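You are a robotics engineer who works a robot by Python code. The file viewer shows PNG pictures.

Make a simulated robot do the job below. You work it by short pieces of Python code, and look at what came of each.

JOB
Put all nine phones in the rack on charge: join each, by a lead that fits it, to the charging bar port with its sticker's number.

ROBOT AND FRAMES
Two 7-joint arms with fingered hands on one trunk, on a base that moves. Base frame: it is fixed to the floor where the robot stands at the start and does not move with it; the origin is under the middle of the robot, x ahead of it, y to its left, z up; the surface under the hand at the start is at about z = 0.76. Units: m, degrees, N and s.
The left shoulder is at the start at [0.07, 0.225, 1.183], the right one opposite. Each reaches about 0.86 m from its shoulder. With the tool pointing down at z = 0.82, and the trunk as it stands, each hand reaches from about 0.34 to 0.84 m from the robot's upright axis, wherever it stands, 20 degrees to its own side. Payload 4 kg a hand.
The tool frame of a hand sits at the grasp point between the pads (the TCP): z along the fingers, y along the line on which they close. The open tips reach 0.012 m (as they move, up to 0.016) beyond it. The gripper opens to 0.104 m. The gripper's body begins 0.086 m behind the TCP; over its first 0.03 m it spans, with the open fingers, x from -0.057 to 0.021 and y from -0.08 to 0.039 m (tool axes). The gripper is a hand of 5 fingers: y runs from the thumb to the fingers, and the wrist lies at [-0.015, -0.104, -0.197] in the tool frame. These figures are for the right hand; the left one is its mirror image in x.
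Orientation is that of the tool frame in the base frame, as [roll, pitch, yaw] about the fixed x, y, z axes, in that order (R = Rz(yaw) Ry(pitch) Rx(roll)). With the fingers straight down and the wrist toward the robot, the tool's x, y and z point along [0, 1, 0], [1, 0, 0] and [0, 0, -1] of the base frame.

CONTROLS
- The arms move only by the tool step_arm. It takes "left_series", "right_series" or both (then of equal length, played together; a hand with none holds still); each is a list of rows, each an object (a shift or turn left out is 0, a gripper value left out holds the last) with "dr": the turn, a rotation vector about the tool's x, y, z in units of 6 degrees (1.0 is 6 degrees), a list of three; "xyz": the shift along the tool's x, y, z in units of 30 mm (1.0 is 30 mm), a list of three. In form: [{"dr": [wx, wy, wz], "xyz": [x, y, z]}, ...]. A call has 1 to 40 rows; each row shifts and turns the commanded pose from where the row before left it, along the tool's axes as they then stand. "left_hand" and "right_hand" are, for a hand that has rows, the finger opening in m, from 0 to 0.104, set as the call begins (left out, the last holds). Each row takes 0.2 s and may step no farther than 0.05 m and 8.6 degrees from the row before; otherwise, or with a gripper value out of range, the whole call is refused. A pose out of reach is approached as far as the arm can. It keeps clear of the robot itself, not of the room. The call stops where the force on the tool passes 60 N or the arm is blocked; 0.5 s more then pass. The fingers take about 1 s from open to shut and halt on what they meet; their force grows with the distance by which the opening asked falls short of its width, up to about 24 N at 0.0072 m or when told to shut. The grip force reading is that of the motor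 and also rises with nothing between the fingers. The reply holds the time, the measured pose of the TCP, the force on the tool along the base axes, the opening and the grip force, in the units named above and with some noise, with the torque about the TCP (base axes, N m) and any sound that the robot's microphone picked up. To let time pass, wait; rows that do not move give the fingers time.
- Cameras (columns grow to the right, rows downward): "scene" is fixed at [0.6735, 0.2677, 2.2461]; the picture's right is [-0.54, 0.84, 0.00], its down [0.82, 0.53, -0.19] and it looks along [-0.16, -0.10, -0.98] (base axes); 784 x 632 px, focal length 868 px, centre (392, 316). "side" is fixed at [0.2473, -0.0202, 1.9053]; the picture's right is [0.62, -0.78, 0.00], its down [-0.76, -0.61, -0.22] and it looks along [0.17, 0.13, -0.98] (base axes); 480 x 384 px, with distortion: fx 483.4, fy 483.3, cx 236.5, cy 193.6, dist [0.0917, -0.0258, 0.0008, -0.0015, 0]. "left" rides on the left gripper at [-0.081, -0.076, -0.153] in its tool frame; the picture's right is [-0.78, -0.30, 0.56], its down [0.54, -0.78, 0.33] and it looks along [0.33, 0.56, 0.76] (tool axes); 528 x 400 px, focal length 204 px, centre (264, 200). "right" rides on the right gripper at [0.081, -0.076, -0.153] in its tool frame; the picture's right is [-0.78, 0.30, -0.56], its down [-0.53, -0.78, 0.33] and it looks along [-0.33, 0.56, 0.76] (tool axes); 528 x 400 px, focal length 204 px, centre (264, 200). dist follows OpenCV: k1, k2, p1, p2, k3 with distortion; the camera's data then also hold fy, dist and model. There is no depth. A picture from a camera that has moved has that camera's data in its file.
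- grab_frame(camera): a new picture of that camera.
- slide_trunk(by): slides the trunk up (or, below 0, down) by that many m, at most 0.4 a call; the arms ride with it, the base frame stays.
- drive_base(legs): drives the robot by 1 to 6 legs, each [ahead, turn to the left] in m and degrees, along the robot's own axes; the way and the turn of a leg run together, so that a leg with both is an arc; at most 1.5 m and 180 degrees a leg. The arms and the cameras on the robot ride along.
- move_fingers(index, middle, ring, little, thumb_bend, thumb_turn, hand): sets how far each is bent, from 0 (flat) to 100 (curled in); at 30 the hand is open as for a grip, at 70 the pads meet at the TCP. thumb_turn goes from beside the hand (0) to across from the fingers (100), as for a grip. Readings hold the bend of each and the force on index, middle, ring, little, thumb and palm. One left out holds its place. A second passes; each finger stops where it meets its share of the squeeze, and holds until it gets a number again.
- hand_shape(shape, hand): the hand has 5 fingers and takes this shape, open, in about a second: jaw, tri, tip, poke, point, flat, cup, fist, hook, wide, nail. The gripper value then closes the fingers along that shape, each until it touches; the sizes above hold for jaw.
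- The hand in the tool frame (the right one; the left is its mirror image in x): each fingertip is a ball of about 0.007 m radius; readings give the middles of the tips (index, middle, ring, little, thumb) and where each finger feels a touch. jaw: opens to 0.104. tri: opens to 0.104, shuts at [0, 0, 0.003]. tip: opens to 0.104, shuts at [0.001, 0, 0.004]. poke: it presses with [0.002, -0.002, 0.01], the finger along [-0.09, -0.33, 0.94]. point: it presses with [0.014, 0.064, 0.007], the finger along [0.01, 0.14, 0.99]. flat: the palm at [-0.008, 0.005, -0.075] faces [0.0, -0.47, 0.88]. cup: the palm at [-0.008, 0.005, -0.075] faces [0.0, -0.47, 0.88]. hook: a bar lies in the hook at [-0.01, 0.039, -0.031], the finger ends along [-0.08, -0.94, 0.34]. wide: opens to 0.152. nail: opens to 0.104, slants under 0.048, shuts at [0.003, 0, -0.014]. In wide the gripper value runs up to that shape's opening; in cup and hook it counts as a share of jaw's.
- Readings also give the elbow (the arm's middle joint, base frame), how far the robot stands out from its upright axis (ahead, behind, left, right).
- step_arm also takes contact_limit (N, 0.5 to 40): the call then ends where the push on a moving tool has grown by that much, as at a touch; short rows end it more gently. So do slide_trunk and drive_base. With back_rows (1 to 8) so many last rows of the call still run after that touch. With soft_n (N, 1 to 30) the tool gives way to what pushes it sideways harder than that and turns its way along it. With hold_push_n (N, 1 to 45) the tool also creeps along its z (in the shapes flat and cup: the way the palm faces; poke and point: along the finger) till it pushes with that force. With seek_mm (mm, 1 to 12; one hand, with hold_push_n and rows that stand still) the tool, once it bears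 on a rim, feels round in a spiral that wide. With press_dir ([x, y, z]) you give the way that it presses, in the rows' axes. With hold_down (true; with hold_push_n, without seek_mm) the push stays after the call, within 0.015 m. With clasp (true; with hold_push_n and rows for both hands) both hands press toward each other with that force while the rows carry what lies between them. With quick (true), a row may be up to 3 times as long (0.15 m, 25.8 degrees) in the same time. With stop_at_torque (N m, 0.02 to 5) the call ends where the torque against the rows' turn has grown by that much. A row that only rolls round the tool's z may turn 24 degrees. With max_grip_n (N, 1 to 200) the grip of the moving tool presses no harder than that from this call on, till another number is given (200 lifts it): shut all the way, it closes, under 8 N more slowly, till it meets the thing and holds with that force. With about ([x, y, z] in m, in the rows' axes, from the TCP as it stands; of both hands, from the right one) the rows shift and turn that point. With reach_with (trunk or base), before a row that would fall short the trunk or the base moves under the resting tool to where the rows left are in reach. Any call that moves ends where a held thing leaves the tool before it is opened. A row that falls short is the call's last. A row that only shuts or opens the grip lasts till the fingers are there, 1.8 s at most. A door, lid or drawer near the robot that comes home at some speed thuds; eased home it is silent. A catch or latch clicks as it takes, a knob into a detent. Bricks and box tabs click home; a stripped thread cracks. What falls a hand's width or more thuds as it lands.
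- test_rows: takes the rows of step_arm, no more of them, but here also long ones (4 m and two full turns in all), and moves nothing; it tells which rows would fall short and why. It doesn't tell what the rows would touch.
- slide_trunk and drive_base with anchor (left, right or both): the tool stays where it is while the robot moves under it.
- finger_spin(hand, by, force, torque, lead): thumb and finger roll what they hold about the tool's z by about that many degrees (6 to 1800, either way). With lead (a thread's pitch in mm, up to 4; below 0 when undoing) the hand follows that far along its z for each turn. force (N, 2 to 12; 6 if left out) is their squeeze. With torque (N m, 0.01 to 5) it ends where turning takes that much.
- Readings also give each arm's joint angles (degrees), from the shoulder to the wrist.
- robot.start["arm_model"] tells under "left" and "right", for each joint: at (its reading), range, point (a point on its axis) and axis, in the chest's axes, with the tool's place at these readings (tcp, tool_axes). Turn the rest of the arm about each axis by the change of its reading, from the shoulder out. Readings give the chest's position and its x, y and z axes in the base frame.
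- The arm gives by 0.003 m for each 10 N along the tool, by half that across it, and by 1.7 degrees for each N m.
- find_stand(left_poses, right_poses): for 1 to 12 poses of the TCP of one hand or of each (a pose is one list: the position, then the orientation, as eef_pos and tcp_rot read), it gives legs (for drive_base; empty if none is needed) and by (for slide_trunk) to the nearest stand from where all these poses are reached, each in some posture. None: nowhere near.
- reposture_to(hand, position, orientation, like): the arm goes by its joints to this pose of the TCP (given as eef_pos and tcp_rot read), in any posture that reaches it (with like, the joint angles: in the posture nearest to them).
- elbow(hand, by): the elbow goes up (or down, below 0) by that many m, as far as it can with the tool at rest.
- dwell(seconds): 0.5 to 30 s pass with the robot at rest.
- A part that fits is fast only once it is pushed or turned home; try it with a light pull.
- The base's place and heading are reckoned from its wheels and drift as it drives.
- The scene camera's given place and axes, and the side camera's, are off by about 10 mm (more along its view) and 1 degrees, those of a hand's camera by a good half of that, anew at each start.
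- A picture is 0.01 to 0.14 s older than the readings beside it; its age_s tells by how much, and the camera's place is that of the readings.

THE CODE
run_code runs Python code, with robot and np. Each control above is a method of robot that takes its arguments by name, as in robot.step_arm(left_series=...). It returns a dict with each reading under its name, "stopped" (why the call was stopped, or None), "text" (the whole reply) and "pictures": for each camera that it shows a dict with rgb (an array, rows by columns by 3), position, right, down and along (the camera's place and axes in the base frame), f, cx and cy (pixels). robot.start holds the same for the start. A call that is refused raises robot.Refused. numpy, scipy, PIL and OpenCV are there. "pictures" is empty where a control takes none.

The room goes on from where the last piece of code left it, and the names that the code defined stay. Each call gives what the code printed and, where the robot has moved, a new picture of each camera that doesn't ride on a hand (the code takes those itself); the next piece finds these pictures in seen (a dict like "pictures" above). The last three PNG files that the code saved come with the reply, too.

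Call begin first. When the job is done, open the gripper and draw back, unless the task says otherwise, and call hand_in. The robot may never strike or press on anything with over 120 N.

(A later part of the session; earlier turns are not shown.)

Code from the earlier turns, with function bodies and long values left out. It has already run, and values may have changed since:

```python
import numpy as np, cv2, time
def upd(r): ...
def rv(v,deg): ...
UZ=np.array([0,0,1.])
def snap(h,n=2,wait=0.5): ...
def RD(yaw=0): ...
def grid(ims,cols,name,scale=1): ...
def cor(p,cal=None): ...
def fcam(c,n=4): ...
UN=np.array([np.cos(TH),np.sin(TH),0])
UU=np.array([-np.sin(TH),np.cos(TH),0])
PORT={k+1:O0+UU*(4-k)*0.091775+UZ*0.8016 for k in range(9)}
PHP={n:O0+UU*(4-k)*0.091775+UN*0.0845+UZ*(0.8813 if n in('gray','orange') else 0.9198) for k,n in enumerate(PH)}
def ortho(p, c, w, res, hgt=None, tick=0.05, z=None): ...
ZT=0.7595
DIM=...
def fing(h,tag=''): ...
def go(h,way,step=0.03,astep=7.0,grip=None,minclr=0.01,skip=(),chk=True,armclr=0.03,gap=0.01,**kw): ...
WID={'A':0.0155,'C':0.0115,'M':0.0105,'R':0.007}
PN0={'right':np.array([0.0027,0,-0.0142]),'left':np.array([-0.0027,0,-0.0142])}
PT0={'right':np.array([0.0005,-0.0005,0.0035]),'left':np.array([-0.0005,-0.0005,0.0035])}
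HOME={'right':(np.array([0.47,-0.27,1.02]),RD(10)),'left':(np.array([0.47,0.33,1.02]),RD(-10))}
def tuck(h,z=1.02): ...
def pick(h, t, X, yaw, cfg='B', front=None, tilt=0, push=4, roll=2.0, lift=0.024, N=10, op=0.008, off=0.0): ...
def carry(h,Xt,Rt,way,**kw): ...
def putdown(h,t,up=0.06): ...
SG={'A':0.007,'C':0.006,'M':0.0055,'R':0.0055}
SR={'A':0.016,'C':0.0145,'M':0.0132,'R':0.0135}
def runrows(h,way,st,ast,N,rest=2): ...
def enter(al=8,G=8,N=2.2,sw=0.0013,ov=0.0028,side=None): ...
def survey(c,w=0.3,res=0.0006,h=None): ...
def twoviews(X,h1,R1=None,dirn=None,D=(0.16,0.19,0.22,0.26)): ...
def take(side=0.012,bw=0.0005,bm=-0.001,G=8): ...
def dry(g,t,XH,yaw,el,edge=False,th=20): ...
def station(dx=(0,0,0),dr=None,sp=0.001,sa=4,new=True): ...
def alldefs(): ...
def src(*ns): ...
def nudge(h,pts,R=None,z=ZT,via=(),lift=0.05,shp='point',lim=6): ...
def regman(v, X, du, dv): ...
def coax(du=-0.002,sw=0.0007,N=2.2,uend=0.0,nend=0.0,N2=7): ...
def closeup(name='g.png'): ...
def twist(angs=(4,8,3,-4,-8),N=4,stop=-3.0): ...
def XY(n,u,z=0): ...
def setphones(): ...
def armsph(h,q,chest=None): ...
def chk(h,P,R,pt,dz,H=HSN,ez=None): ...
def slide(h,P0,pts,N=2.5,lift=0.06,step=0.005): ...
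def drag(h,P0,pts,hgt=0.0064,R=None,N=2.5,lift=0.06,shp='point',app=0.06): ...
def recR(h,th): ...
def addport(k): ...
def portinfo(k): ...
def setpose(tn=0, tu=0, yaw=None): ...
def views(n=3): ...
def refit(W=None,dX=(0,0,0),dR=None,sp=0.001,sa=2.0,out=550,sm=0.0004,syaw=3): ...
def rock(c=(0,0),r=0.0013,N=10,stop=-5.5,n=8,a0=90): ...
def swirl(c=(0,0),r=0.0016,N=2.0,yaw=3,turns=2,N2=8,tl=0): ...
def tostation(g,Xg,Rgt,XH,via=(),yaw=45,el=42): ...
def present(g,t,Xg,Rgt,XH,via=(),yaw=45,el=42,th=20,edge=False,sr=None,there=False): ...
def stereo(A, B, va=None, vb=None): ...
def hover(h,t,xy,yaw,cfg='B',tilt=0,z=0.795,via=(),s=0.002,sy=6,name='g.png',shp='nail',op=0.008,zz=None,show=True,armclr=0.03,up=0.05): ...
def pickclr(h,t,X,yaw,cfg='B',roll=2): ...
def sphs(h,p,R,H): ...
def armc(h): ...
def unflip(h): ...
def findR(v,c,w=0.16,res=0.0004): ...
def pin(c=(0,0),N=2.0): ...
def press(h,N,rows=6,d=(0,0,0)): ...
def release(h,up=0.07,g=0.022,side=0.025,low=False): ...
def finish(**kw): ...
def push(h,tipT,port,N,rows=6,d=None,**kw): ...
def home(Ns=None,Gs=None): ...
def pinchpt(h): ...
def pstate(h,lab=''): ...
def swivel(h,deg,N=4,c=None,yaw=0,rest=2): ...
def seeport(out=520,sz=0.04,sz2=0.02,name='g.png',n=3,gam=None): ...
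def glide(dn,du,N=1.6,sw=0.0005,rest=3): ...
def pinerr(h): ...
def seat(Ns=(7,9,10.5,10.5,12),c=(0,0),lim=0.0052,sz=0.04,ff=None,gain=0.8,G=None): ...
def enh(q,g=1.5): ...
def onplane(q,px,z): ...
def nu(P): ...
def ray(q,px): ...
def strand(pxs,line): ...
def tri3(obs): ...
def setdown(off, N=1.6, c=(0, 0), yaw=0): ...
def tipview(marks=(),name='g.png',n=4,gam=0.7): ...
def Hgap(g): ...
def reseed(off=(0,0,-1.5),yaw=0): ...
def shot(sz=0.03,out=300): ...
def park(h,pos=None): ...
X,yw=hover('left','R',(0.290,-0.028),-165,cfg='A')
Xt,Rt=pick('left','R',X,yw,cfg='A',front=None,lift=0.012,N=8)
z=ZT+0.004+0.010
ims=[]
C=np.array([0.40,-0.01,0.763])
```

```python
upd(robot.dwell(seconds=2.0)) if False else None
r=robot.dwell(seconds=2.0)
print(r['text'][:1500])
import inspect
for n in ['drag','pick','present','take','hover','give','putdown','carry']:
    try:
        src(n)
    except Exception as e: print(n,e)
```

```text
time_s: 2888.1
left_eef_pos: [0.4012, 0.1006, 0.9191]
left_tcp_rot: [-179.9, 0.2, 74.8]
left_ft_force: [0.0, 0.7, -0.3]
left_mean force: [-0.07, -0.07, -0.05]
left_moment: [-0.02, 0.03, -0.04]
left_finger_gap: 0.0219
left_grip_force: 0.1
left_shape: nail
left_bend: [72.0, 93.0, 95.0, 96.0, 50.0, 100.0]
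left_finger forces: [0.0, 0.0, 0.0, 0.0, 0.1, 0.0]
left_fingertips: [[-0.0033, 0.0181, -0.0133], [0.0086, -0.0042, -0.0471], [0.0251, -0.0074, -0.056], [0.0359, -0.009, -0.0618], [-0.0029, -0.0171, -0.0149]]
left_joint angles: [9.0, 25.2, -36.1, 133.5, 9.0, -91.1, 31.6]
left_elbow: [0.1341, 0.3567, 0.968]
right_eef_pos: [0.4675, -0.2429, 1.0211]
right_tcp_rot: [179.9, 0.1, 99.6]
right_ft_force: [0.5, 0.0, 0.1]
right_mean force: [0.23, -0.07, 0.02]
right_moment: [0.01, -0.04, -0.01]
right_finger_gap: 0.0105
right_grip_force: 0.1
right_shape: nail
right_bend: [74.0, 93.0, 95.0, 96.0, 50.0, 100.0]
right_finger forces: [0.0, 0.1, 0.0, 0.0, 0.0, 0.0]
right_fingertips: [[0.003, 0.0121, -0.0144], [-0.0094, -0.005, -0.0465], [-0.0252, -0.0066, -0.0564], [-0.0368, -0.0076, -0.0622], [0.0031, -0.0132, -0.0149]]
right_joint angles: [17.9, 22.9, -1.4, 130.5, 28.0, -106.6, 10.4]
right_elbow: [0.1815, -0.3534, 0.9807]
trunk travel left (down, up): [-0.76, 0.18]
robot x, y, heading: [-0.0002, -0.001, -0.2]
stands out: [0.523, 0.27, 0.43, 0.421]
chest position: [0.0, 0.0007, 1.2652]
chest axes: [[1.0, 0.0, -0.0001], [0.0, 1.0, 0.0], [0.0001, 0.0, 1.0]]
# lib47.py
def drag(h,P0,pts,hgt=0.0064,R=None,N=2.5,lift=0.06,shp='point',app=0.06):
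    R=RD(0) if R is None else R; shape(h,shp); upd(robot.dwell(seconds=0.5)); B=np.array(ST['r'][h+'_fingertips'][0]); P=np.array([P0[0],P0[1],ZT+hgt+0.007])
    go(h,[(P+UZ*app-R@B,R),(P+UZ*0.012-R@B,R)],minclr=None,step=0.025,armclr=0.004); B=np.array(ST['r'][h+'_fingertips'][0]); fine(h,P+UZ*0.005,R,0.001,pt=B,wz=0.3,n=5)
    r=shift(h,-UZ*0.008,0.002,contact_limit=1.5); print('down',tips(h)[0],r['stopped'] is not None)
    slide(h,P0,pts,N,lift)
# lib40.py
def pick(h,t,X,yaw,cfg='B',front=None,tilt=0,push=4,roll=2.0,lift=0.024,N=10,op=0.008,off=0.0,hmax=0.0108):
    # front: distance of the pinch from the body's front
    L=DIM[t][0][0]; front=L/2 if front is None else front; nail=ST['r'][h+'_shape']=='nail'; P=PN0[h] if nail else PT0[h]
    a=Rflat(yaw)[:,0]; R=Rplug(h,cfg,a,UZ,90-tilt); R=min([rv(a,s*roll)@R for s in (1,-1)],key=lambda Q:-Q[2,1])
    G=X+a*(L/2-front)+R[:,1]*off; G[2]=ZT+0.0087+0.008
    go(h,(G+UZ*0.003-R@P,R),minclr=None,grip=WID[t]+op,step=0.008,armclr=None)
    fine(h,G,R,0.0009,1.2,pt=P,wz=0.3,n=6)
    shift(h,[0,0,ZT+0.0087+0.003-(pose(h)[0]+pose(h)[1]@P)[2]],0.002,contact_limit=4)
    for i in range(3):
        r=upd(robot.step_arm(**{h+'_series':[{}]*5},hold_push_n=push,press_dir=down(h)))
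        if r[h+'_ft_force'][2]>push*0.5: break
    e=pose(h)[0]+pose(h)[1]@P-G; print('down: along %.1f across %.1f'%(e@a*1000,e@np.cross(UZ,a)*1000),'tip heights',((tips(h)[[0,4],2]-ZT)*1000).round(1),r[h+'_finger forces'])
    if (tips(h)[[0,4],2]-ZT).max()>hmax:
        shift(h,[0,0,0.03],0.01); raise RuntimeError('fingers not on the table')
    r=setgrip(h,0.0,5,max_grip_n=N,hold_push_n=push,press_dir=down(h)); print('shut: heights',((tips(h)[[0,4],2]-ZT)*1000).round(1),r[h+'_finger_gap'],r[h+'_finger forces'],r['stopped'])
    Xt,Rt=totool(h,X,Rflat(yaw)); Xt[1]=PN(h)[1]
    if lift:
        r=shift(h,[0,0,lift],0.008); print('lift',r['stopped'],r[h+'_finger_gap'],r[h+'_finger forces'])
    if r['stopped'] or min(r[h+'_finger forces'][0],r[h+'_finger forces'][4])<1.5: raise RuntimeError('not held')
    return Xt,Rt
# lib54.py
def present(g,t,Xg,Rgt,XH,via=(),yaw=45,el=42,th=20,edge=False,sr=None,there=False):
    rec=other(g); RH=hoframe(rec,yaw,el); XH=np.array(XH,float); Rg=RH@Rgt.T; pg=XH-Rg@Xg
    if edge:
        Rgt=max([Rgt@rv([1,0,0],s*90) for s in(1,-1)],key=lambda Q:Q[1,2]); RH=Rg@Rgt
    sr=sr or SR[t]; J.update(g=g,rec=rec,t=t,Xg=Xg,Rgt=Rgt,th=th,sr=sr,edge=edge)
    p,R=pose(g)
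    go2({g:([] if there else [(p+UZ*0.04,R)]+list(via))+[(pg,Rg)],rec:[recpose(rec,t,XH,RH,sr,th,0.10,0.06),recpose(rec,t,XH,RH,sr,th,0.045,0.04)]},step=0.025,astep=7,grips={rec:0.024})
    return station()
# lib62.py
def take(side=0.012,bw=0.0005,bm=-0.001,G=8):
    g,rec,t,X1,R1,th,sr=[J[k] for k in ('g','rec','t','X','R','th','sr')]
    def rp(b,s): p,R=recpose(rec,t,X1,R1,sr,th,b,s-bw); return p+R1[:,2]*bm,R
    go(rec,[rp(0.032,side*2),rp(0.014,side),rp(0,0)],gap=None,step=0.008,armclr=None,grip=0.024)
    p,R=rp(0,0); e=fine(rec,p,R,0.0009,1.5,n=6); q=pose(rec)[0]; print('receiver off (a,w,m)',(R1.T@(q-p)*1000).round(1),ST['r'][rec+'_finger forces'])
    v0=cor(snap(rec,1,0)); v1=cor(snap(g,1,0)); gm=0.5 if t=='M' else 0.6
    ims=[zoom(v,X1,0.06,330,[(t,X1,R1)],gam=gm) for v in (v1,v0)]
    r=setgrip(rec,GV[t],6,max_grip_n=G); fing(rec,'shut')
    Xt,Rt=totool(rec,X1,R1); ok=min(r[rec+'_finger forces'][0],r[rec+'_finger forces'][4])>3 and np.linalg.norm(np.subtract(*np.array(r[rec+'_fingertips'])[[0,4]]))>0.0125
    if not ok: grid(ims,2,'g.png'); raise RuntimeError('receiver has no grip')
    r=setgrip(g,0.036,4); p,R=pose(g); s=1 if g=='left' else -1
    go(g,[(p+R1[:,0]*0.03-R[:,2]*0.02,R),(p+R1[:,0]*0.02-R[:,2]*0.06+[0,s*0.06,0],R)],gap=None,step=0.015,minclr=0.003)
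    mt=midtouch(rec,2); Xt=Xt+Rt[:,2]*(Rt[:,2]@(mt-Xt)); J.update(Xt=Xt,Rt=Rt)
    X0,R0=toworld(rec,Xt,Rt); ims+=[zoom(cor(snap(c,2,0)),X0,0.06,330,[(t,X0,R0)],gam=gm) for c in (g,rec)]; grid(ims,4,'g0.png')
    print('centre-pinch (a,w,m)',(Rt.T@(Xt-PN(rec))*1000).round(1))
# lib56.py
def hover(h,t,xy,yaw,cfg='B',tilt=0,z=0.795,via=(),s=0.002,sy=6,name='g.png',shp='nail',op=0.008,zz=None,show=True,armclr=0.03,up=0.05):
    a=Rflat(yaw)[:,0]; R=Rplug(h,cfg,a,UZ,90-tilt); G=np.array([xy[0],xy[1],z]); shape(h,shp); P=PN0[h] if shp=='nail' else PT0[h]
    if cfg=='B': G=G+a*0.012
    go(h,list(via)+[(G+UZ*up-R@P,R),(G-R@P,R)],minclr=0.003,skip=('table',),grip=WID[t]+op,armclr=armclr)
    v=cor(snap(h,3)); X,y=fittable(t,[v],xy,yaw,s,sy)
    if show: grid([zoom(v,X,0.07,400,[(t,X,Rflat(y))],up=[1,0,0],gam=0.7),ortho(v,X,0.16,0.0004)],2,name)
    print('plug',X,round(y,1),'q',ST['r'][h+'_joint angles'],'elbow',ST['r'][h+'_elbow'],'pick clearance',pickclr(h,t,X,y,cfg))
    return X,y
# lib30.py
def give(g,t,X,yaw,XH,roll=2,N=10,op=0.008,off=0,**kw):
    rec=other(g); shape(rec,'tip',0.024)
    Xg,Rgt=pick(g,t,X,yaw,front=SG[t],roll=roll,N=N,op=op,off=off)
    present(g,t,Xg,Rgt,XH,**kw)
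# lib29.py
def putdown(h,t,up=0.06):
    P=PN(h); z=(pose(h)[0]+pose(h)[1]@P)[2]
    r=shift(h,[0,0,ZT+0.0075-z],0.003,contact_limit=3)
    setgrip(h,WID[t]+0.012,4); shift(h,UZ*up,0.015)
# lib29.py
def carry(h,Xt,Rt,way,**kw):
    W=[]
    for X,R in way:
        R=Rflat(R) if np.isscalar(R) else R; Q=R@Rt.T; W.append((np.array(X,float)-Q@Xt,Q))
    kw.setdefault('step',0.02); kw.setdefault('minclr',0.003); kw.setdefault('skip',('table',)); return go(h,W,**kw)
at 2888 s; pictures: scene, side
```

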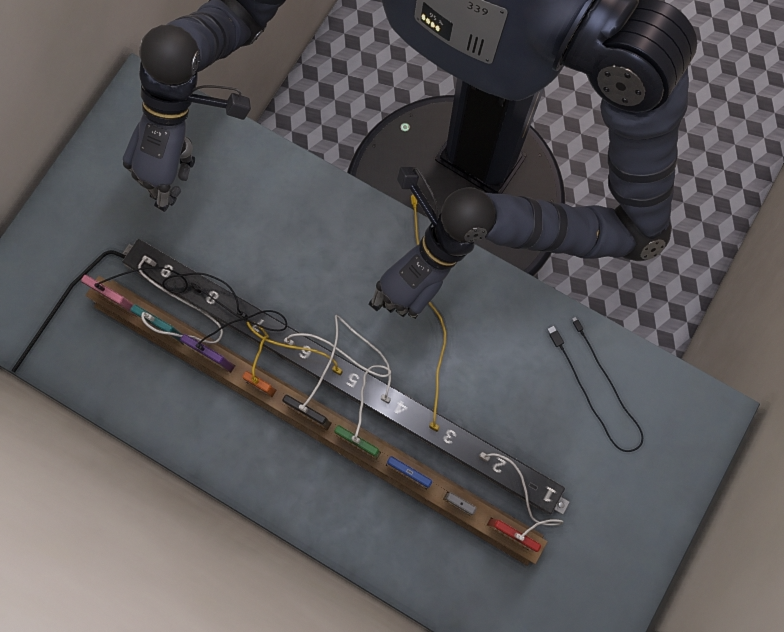

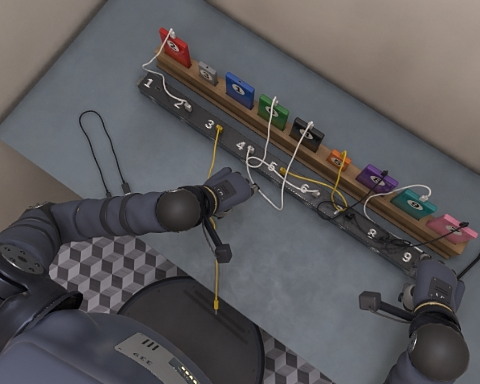

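```python
for n in ['slide','go','go2','fine','shift','setgrip','shape','station','recpose','hoframe','aim','refit','setpose','reseed','Rplug','Rflat','RD','pickclr','tmap','survey','ortho','zoom','grid']:
    try:
        src(n)
    except Exception as e: print(n,e)
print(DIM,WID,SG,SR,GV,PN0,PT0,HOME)
```

```text
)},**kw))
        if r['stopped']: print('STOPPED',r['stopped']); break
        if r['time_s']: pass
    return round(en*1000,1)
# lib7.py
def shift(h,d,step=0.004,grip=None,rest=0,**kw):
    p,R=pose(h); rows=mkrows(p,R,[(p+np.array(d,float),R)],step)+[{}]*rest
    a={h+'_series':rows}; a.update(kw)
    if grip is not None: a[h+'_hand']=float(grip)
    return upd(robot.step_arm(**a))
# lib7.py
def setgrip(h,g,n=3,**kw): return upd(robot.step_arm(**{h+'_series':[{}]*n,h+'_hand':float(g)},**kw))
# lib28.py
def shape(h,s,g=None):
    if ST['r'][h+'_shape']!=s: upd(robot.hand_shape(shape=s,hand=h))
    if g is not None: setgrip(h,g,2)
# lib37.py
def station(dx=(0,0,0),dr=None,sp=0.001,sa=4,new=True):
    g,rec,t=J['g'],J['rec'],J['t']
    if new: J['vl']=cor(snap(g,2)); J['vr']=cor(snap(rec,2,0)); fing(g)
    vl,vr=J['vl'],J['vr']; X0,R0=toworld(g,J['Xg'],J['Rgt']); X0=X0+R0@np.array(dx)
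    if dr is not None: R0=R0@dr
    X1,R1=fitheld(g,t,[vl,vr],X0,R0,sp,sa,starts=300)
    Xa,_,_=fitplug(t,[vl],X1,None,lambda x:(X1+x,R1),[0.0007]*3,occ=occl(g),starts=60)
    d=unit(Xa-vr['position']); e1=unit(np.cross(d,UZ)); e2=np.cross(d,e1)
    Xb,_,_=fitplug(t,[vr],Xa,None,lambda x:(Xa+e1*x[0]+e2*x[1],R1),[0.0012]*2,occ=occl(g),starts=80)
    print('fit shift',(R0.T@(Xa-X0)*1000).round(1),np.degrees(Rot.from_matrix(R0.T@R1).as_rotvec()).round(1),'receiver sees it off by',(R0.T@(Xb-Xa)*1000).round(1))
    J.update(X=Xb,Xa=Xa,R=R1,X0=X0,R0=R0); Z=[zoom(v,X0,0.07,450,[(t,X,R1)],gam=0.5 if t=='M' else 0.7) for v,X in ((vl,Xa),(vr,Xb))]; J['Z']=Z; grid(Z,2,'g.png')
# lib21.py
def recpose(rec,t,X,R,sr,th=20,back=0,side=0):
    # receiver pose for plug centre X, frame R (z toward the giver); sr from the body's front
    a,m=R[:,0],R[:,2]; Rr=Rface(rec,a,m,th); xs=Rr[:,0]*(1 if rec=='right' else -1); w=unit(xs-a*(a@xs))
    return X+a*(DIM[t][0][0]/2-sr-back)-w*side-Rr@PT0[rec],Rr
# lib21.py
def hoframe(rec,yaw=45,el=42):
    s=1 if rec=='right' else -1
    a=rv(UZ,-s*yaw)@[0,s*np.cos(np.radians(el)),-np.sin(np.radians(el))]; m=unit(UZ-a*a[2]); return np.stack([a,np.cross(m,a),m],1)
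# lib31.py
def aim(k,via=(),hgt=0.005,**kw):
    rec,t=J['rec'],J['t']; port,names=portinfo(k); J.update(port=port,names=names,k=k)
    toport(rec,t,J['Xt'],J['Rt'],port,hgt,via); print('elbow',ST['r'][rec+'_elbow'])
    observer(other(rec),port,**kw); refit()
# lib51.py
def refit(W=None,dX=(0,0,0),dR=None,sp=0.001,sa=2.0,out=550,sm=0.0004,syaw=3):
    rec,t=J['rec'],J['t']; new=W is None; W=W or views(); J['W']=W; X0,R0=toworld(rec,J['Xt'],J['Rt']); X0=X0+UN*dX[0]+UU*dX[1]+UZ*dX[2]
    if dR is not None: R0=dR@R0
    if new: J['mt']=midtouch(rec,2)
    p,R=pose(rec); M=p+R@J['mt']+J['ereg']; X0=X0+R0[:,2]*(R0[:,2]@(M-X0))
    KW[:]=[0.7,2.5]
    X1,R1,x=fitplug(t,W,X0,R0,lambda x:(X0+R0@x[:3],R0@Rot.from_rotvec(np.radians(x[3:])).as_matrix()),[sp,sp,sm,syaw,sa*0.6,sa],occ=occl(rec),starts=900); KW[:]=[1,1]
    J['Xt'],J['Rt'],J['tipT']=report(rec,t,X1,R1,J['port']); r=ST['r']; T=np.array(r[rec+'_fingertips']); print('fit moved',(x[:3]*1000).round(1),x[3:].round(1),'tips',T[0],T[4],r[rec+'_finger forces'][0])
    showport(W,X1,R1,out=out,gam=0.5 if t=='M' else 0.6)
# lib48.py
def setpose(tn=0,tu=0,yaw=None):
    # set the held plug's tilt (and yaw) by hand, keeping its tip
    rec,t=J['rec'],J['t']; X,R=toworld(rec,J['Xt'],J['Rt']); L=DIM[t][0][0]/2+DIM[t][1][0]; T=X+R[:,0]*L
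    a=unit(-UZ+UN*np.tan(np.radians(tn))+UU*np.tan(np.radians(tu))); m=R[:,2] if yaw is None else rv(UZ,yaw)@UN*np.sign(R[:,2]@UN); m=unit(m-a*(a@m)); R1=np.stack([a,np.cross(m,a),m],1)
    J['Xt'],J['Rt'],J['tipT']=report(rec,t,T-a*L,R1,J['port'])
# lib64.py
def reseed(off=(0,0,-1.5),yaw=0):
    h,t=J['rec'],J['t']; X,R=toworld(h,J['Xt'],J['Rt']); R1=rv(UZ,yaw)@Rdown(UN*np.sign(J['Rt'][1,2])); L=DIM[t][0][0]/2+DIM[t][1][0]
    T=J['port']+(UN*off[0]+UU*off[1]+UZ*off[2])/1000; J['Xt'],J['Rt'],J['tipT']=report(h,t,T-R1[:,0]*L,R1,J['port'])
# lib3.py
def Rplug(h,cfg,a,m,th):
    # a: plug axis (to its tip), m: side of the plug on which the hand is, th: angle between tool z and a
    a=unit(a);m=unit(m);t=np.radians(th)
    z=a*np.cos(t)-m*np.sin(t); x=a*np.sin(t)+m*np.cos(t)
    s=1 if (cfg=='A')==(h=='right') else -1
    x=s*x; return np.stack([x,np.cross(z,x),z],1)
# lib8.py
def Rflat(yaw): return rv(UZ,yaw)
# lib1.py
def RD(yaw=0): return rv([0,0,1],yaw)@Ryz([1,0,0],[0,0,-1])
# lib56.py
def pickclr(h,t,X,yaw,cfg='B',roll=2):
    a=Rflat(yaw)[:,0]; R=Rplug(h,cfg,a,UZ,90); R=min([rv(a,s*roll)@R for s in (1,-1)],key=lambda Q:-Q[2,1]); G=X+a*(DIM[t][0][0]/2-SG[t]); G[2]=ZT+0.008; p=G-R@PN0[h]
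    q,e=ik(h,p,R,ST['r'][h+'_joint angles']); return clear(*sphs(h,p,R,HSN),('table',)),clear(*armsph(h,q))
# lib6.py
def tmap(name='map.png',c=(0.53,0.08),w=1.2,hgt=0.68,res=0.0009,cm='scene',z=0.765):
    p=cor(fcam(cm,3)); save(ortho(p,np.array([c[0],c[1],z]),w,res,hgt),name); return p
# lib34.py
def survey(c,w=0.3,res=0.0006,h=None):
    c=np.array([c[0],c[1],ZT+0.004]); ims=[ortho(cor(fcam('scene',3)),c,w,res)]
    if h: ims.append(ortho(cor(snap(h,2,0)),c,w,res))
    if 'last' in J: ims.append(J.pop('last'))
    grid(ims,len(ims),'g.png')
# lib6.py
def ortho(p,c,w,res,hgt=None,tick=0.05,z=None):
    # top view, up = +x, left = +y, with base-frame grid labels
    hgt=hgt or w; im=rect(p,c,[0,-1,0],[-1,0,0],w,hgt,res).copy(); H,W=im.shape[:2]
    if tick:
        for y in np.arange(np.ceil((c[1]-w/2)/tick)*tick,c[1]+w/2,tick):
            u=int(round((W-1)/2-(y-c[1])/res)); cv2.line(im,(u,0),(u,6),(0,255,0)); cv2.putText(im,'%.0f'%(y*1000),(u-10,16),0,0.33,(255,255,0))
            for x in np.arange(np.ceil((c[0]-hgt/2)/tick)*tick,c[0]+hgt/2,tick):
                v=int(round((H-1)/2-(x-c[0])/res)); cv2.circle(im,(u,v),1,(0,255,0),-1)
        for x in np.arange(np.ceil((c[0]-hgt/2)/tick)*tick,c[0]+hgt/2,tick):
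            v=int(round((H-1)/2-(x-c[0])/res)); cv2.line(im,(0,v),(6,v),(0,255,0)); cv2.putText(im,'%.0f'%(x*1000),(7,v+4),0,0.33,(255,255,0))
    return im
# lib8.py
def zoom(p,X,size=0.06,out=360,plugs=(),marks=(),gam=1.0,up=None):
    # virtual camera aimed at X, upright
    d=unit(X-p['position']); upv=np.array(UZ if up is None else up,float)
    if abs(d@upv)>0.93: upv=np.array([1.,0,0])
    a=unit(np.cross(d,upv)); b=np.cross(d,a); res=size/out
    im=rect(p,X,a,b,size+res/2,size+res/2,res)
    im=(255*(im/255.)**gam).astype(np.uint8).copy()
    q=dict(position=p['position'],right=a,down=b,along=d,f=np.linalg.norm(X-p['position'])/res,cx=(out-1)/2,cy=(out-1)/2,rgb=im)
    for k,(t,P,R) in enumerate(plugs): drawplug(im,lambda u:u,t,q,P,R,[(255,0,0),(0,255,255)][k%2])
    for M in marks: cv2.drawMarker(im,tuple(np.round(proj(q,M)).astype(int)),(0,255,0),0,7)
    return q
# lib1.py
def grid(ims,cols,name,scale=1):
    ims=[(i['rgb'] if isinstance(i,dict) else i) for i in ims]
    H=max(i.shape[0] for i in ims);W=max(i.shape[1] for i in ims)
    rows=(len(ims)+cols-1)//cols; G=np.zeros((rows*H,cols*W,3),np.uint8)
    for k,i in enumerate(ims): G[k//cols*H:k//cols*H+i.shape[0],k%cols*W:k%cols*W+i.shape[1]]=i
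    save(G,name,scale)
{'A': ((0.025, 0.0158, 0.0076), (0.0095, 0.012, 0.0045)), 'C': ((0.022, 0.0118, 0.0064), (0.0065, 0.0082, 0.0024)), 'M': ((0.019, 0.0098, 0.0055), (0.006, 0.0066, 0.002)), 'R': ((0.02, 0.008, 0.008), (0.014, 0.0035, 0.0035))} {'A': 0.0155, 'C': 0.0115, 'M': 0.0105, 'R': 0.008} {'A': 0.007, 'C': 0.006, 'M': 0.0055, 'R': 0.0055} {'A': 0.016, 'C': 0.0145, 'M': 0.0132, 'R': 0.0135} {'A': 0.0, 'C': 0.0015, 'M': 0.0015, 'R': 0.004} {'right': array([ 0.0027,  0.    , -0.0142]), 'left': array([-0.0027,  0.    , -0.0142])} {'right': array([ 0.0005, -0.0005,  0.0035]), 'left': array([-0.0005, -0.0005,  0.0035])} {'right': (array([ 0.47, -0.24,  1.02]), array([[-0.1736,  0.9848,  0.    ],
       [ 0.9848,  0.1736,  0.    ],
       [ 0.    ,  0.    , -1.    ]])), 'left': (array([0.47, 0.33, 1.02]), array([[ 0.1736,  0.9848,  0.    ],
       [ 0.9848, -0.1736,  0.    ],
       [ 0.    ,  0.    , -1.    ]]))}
at 2888 s; pictures: none, as the robot has not moved
```

```python
for n in ['enter','pin','setdown','glide','swivel','pstate','pinerr','home','seat','finish','press','push','tipview','seeport','closeup','peek','tri3','fittable','park','tuck','unflip','ik','test','fcam','snap','shot','dry']:
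    try:
        src(n)
    except Exception as e: print(n,e)
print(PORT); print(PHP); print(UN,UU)
```

```text
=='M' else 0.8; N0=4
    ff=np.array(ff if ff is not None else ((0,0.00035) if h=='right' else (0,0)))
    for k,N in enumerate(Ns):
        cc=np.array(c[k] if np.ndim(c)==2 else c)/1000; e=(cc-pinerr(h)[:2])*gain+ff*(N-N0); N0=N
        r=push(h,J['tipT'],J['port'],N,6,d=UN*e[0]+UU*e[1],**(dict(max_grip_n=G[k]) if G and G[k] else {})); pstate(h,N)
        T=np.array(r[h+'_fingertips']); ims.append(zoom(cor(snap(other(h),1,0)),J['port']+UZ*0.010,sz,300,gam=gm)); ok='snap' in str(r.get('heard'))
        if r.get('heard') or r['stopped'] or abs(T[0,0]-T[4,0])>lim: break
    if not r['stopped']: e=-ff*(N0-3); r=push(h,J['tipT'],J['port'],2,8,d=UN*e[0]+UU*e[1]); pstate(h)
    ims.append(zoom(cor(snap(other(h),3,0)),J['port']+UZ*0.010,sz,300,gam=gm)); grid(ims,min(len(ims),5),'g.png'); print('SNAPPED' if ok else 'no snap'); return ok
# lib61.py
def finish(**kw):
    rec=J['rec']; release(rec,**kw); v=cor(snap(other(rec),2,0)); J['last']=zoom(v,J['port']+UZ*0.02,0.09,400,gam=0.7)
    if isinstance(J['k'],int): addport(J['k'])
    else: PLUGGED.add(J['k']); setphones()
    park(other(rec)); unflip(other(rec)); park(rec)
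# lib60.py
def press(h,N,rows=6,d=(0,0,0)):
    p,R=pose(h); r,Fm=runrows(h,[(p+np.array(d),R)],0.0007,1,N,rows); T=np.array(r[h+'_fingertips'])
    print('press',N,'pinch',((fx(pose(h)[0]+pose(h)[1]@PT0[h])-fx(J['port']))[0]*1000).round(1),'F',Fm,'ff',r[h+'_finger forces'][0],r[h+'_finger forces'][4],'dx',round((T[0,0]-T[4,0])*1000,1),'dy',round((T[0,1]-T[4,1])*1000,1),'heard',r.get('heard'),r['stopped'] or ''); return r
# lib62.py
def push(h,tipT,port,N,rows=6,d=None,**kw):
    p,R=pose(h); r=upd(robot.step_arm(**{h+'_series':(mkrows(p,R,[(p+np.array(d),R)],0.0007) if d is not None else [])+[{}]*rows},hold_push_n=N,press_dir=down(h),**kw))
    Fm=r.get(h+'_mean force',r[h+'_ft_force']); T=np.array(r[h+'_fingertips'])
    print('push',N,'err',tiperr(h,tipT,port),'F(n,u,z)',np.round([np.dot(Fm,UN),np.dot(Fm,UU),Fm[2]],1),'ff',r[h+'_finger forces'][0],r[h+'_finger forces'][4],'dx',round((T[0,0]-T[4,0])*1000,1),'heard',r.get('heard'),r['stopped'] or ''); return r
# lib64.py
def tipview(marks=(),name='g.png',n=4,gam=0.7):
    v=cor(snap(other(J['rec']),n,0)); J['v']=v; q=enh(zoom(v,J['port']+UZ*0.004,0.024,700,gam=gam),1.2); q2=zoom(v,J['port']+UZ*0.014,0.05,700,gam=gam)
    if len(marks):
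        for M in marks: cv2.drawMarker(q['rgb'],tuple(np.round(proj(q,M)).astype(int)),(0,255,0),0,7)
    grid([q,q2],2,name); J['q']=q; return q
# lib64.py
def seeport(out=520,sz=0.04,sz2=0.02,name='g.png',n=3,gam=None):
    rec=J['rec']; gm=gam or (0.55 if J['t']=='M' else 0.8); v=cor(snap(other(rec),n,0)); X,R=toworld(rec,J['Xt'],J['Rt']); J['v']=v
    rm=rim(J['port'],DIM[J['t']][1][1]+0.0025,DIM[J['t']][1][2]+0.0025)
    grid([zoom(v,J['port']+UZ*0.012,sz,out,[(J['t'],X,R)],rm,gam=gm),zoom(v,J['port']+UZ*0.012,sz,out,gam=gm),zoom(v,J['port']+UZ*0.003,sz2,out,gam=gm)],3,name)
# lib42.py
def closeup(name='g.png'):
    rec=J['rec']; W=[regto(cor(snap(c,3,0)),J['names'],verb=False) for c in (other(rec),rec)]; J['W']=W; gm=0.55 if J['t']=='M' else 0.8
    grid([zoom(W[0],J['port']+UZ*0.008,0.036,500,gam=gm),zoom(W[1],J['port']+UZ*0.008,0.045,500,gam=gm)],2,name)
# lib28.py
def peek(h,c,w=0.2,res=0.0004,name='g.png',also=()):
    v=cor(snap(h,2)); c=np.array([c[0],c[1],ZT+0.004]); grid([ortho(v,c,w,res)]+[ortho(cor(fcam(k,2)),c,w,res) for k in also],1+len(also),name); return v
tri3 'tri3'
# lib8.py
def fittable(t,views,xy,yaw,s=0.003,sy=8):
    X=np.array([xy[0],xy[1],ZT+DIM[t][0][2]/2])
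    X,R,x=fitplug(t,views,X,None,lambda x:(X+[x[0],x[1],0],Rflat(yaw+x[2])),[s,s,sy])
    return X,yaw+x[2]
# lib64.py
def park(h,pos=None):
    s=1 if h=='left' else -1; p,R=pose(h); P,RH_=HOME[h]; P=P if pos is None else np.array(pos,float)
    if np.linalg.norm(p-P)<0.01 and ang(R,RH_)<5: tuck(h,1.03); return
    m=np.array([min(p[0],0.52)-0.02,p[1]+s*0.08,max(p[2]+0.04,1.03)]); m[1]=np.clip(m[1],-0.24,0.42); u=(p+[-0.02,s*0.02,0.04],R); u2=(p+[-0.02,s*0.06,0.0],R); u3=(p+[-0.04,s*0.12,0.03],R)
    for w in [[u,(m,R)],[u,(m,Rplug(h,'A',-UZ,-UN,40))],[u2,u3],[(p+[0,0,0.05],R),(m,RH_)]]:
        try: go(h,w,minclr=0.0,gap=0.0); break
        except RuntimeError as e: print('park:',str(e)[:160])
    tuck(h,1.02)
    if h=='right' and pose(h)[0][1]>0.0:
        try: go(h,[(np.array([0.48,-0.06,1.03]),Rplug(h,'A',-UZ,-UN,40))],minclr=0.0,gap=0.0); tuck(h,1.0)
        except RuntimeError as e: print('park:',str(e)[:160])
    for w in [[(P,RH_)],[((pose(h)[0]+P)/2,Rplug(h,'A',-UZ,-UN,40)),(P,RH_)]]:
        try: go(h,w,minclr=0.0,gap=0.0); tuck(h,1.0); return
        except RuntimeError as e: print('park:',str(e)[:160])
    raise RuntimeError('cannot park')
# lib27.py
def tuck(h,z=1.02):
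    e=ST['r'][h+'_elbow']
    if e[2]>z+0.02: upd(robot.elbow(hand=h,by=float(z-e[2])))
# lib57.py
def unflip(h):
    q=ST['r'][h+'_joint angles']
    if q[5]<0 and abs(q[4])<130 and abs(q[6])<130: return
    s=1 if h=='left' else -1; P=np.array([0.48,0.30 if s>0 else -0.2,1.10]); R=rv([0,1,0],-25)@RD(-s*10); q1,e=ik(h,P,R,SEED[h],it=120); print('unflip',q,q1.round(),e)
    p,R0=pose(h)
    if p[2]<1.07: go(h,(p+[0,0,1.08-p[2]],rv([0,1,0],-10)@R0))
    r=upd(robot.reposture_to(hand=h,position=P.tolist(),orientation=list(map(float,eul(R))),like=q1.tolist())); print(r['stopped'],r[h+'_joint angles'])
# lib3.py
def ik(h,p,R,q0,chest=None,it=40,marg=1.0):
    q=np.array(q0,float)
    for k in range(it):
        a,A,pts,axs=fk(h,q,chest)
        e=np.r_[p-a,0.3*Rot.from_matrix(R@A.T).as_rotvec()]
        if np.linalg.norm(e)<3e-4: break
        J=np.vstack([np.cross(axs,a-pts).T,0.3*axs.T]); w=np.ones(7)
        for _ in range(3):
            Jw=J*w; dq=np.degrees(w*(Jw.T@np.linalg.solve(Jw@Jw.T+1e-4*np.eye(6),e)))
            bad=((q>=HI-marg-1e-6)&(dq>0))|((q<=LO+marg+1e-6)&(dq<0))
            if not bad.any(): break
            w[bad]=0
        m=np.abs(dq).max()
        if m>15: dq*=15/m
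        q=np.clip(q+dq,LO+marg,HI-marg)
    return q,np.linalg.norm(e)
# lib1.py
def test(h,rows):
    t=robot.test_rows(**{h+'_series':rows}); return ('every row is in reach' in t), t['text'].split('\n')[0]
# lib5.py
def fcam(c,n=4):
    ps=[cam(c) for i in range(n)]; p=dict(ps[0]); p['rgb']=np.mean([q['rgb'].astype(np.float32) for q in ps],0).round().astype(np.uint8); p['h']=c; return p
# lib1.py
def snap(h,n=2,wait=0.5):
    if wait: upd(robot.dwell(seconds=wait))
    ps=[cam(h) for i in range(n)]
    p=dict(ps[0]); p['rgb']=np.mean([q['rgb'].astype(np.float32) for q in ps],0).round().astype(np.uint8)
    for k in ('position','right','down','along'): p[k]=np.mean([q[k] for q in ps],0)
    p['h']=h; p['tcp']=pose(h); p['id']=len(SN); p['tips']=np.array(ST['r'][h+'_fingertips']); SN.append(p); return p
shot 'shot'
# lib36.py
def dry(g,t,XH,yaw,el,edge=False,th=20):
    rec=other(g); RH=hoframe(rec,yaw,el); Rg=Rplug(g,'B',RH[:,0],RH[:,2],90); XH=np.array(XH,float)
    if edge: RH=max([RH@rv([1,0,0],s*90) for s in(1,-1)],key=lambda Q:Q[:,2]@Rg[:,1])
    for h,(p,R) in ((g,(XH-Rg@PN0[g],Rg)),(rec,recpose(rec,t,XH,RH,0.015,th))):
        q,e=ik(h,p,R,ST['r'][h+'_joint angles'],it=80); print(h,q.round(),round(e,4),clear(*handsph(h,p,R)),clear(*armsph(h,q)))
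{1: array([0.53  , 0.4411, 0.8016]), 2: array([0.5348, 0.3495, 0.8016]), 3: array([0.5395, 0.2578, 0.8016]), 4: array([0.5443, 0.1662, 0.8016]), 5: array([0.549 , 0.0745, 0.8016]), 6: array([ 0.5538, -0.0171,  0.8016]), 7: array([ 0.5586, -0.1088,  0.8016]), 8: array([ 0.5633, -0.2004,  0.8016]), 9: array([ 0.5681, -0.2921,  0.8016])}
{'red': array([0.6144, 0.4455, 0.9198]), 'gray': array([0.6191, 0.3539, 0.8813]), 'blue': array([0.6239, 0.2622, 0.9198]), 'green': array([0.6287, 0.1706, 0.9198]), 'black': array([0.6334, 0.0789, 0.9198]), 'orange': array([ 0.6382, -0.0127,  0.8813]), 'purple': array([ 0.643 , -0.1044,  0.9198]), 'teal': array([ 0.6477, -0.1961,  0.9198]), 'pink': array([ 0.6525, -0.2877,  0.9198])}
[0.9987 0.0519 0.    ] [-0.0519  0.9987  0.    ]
at 2888 s; pictures: none, as the robot has not moved
```

```python
for n in ['slide','go','go2','fine','enter','pin','setdown','glide']:
    try:
        src(n)
    except Exception as e: print(n,e)
```

```text
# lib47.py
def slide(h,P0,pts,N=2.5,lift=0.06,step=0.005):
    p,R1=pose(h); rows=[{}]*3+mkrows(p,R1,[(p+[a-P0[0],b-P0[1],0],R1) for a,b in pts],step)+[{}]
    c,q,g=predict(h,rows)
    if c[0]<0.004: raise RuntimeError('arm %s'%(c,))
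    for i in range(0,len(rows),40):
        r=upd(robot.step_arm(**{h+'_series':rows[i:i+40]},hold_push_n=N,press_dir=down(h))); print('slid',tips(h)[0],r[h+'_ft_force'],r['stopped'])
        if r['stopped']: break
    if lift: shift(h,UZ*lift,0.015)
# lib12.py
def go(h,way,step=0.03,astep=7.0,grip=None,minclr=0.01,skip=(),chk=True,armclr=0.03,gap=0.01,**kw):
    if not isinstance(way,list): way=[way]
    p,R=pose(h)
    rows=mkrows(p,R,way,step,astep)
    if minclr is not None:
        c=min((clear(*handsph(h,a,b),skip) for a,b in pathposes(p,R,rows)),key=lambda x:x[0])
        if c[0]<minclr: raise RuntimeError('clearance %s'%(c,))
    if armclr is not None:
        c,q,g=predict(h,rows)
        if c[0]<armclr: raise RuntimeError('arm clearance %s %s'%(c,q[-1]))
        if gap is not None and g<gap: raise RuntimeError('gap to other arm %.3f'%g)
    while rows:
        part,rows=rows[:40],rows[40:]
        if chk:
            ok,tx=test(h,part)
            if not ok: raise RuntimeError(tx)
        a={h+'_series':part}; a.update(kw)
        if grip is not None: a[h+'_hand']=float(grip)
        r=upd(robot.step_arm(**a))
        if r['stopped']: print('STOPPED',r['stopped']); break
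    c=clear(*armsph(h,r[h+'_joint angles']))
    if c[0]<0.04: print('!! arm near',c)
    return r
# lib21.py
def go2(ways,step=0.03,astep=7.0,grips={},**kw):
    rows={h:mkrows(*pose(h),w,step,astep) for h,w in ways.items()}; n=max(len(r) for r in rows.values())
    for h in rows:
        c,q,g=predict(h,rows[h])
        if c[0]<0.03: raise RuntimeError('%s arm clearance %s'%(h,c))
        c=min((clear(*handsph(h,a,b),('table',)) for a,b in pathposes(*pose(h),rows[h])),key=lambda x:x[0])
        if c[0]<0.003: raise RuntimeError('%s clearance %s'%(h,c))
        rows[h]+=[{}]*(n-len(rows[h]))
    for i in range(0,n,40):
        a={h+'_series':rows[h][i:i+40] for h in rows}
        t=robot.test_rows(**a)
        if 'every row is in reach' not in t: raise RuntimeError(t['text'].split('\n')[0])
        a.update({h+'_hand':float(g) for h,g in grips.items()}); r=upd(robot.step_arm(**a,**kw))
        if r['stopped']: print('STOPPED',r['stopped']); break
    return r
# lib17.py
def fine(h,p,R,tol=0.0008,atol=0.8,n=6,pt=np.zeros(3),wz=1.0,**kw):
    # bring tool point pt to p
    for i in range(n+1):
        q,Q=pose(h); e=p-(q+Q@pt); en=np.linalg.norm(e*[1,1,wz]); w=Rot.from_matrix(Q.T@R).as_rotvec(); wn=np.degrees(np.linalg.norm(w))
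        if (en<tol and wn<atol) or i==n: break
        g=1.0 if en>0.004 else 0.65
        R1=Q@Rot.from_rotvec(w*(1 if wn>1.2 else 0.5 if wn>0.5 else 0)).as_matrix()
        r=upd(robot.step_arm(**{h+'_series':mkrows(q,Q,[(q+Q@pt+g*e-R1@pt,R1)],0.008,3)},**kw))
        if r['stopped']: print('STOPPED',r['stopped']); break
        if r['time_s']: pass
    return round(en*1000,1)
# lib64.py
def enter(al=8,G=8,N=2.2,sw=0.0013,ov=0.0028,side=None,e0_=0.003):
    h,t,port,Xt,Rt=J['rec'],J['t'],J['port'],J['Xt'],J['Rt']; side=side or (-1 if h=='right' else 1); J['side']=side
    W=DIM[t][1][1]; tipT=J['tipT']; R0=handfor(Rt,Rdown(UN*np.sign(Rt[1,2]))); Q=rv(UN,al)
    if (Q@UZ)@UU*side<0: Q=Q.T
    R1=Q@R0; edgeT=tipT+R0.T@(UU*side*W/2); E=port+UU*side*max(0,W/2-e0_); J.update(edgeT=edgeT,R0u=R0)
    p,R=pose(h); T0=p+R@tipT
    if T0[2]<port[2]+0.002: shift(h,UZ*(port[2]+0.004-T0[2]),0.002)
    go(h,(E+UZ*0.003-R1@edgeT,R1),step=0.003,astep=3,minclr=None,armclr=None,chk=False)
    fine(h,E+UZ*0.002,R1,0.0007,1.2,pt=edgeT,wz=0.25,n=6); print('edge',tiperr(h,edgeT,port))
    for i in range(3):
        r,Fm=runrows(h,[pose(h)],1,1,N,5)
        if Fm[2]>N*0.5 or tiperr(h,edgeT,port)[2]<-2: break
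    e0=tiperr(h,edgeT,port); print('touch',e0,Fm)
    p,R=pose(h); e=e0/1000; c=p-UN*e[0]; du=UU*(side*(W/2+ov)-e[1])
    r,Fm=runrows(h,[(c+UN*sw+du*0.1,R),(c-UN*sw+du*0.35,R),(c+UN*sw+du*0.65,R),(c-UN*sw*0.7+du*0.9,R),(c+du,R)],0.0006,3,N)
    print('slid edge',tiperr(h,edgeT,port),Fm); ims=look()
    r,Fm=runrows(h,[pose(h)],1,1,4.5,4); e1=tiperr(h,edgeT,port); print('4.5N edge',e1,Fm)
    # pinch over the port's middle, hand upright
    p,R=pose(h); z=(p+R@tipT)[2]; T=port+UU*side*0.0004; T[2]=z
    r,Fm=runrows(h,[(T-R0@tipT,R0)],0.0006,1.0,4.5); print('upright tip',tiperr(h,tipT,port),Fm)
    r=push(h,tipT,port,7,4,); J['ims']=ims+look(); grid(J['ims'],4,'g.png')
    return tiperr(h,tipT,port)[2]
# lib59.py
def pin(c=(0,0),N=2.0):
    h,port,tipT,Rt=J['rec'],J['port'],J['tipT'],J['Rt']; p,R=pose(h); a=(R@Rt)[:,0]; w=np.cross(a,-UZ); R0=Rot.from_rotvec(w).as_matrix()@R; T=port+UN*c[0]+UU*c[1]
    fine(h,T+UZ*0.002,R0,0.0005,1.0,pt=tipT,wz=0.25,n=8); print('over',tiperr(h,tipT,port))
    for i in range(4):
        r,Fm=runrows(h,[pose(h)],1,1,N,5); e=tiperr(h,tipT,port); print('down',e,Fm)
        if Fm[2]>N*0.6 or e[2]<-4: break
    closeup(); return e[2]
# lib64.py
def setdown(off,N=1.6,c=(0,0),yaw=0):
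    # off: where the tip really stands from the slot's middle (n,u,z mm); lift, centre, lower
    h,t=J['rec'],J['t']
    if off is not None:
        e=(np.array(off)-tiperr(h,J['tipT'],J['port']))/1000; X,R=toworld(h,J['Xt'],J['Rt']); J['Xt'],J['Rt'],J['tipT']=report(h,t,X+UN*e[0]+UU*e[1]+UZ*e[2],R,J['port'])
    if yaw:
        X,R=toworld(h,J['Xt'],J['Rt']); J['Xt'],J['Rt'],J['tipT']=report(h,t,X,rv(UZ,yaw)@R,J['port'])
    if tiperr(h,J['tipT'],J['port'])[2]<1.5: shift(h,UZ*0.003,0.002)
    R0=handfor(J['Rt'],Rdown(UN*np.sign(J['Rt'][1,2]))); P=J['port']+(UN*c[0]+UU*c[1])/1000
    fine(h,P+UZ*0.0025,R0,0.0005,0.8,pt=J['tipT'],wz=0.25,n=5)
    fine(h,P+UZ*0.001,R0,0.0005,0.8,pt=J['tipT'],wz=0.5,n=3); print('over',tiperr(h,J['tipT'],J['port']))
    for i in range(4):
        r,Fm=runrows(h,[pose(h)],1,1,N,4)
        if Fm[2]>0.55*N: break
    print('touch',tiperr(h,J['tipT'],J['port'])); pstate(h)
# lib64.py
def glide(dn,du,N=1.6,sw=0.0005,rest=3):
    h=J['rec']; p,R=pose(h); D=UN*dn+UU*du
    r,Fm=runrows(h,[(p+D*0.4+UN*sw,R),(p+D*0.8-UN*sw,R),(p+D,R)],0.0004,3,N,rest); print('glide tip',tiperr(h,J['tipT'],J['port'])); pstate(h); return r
at 2888 s; pictures: none, as the robot has not moved
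```

```python
for n in ['swivel','pstate','pinerr','home','seat','toport','observer','release','Rface','report','fitheld','runrows','midtouch','totool','toworld','Rn']:
    try:
        src(n)
    except Exception as e: print(n,e)
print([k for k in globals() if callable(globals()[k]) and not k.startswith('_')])
```

```text
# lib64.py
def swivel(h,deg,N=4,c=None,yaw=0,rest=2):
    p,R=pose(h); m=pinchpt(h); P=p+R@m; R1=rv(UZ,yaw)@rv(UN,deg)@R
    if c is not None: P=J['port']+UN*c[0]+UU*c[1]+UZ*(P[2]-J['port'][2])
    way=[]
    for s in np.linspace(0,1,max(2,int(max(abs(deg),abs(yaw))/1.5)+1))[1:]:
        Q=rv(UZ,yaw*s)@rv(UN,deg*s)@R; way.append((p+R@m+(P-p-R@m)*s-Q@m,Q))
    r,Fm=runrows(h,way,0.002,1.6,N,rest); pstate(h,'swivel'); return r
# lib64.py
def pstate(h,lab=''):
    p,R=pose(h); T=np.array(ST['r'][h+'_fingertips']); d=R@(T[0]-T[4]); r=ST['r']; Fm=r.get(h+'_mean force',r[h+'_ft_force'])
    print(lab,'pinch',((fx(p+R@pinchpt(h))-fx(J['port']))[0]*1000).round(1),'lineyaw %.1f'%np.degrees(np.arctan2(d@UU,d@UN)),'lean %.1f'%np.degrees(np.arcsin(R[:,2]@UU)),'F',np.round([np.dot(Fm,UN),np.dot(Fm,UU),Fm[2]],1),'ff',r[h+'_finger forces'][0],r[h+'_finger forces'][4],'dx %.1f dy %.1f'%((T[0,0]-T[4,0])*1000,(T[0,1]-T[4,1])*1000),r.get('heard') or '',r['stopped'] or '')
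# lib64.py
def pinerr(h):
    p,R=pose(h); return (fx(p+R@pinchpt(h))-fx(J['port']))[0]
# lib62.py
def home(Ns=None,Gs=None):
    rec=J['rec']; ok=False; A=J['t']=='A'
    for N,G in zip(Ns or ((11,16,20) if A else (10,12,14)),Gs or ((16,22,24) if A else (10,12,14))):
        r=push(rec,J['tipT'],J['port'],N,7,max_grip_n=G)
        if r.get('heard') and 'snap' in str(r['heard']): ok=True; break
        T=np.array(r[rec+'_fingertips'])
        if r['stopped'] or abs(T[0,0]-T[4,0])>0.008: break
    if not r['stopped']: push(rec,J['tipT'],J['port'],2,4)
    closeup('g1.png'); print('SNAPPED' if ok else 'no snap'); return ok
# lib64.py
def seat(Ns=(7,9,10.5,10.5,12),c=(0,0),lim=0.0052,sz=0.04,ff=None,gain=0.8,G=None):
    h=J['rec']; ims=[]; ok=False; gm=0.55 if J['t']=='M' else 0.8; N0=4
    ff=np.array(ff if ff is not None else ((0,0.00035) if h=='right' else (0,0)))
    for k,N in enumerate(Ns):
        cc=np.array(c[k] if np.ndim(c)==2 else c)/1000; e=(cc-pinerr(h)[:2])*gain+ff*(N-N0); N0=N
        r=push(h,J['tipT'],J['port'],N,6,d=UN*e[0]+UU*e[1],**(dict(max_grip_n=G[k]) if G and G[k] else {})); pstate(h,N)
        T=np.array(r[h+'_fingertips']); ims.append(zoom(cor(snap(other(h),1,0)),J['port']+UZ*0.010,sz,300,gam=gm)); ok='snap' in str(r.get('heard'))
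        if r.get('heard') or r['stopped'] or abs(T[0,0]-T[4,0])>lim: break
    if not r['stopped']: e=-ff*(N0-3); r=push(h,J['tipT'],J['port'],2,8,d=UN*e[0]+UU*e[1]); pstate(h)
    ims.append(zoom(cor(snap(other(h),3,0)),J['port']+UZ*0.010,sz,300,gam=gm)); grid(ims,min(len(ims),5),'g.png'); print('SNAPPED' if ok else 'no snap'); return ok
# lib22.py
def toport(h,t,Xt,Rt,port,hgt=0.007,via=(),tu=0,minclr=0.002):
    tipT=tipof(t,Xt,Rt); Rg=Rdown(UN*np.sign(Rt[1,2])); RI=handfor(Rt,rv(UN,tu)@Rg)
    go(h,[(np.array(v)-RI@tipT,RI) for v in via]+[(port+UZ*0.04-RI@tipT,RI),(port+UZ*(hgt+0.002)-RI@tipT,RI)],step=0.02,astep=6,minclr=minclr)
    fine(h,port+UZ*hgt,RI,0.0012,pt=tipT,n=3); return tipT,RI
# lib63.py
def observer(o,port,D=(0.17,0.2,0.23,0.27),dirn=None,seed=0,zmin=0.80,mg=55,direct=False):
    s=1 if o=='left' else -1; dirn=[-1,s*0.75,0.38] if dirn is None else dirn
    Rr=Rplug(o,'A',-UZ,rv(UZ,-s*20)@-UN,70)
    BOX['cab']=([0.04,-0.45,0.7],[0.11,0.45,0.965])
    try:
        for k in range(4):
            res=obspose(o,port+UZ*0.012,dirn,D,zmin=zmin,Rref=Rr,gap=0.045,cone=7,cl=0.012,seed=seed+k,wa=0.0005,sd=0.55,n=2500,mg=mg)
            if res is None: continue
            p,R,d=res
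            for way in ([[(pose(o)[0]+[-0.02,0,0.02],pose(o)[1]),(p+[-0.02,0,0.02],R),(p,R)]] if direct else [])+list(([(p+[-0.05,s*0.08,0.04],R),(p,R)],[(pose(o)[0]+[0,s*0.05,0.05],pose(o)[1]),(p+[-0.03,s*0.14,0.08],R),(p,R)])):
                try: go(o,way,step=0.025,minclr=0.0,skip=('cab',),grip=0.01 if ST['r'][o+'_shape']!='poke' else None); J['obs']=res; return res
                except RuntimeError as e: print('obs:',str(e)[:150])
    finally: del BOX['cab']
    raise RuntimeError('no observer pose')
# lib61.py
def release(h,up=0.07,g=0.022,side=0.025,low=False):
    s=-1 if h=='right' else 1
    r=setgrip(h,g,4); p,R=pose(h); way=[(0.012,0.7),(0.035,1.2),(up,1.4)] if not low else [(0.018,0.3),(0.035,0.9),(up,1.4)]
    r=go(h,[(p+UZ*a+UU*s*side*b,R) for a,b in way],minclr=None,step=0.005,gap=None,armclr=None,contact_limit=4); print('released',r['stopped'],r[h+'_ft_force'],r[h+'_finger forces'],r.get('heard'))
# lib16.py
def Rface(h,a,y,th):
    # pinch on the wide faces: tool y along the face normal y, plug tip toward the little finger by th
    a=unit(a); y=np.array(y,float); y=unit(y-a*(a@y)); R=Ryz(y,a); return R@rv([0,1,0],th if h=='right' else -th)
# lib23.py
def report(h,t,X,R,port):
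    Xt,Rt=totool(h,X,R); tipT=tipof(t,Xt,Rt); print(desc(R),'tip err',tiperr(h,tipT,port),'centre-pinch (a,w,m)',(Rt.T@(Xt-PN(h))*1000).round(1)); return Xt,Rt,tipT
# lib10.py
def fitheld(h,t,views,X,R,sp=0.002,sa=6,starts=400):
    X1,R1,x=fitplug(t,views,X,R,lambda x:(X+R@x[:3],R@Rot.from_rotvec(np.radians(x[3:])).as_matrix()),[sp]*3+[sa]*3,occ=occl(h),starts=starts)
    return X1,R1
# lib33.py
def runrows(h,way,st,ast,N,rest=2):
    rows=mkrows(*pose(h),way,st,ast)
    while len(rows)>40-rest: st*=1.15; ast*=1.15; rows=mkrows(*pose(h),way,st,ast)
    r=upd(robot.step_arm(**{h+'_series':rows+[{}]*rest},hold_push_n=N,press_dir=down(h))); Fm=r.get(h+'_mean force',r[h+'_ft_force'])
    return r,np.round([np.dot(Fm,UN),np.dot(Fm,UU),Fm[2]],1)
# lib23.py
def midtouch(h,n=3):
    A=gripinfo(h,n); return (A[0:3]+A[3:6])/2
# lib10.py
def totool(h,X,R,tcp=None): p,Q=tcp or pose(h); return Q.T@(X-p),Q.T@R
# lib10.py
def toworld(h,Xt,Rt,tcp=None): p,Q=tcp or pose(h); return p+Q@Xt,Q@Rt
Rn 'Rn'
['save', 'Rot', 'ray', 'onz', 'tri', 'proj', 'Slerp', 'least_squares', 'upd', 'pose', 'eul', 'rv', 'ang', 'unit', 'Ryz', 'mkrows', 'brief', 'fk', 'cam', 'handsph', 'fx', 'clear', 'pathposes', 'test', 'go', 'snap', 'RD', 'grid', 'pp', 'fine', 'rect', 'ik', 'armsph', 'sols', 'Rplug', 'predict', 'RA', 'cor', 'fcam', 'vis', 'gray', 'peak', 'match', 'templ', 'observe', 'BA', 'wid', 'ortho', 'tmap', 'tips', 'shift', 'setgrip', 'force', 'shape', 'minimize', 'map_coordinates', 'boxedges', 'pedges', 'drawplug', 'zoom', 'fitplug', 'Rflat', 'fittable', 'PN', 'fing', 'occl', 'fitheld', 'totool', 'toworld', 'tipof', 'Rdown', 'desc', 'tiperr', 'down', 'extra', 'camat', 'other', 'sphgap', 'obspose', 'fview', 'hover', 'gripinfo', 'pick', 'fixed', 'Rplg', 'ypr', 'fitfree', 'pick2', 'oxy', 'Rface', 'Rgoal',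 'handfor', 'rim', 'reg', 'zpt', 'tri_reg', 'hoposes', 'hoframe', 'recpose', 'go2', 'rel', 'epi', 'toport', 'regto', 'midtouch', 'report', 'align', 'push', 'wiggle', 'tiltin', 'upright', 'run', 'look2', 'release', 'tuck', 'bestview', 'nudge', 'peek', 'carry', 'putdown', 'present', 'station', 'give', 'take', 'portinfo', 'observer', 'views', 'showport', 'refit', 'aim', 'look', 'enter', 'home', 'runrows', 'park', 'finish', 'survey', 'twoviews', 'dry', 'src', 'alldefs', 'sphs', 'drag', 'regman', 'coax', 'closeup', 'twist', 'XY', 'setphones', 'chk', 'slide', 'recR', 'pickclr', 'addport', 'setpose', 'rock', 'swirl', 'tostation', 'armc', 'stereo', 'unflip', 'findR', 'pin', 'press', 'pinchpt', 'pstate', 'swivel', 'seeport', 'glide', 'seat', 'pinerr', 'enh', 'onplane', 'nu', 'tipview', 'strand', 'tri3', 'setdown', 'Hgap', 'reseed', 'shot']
at 2888 s; pictures: none, as the robot has not moved
```

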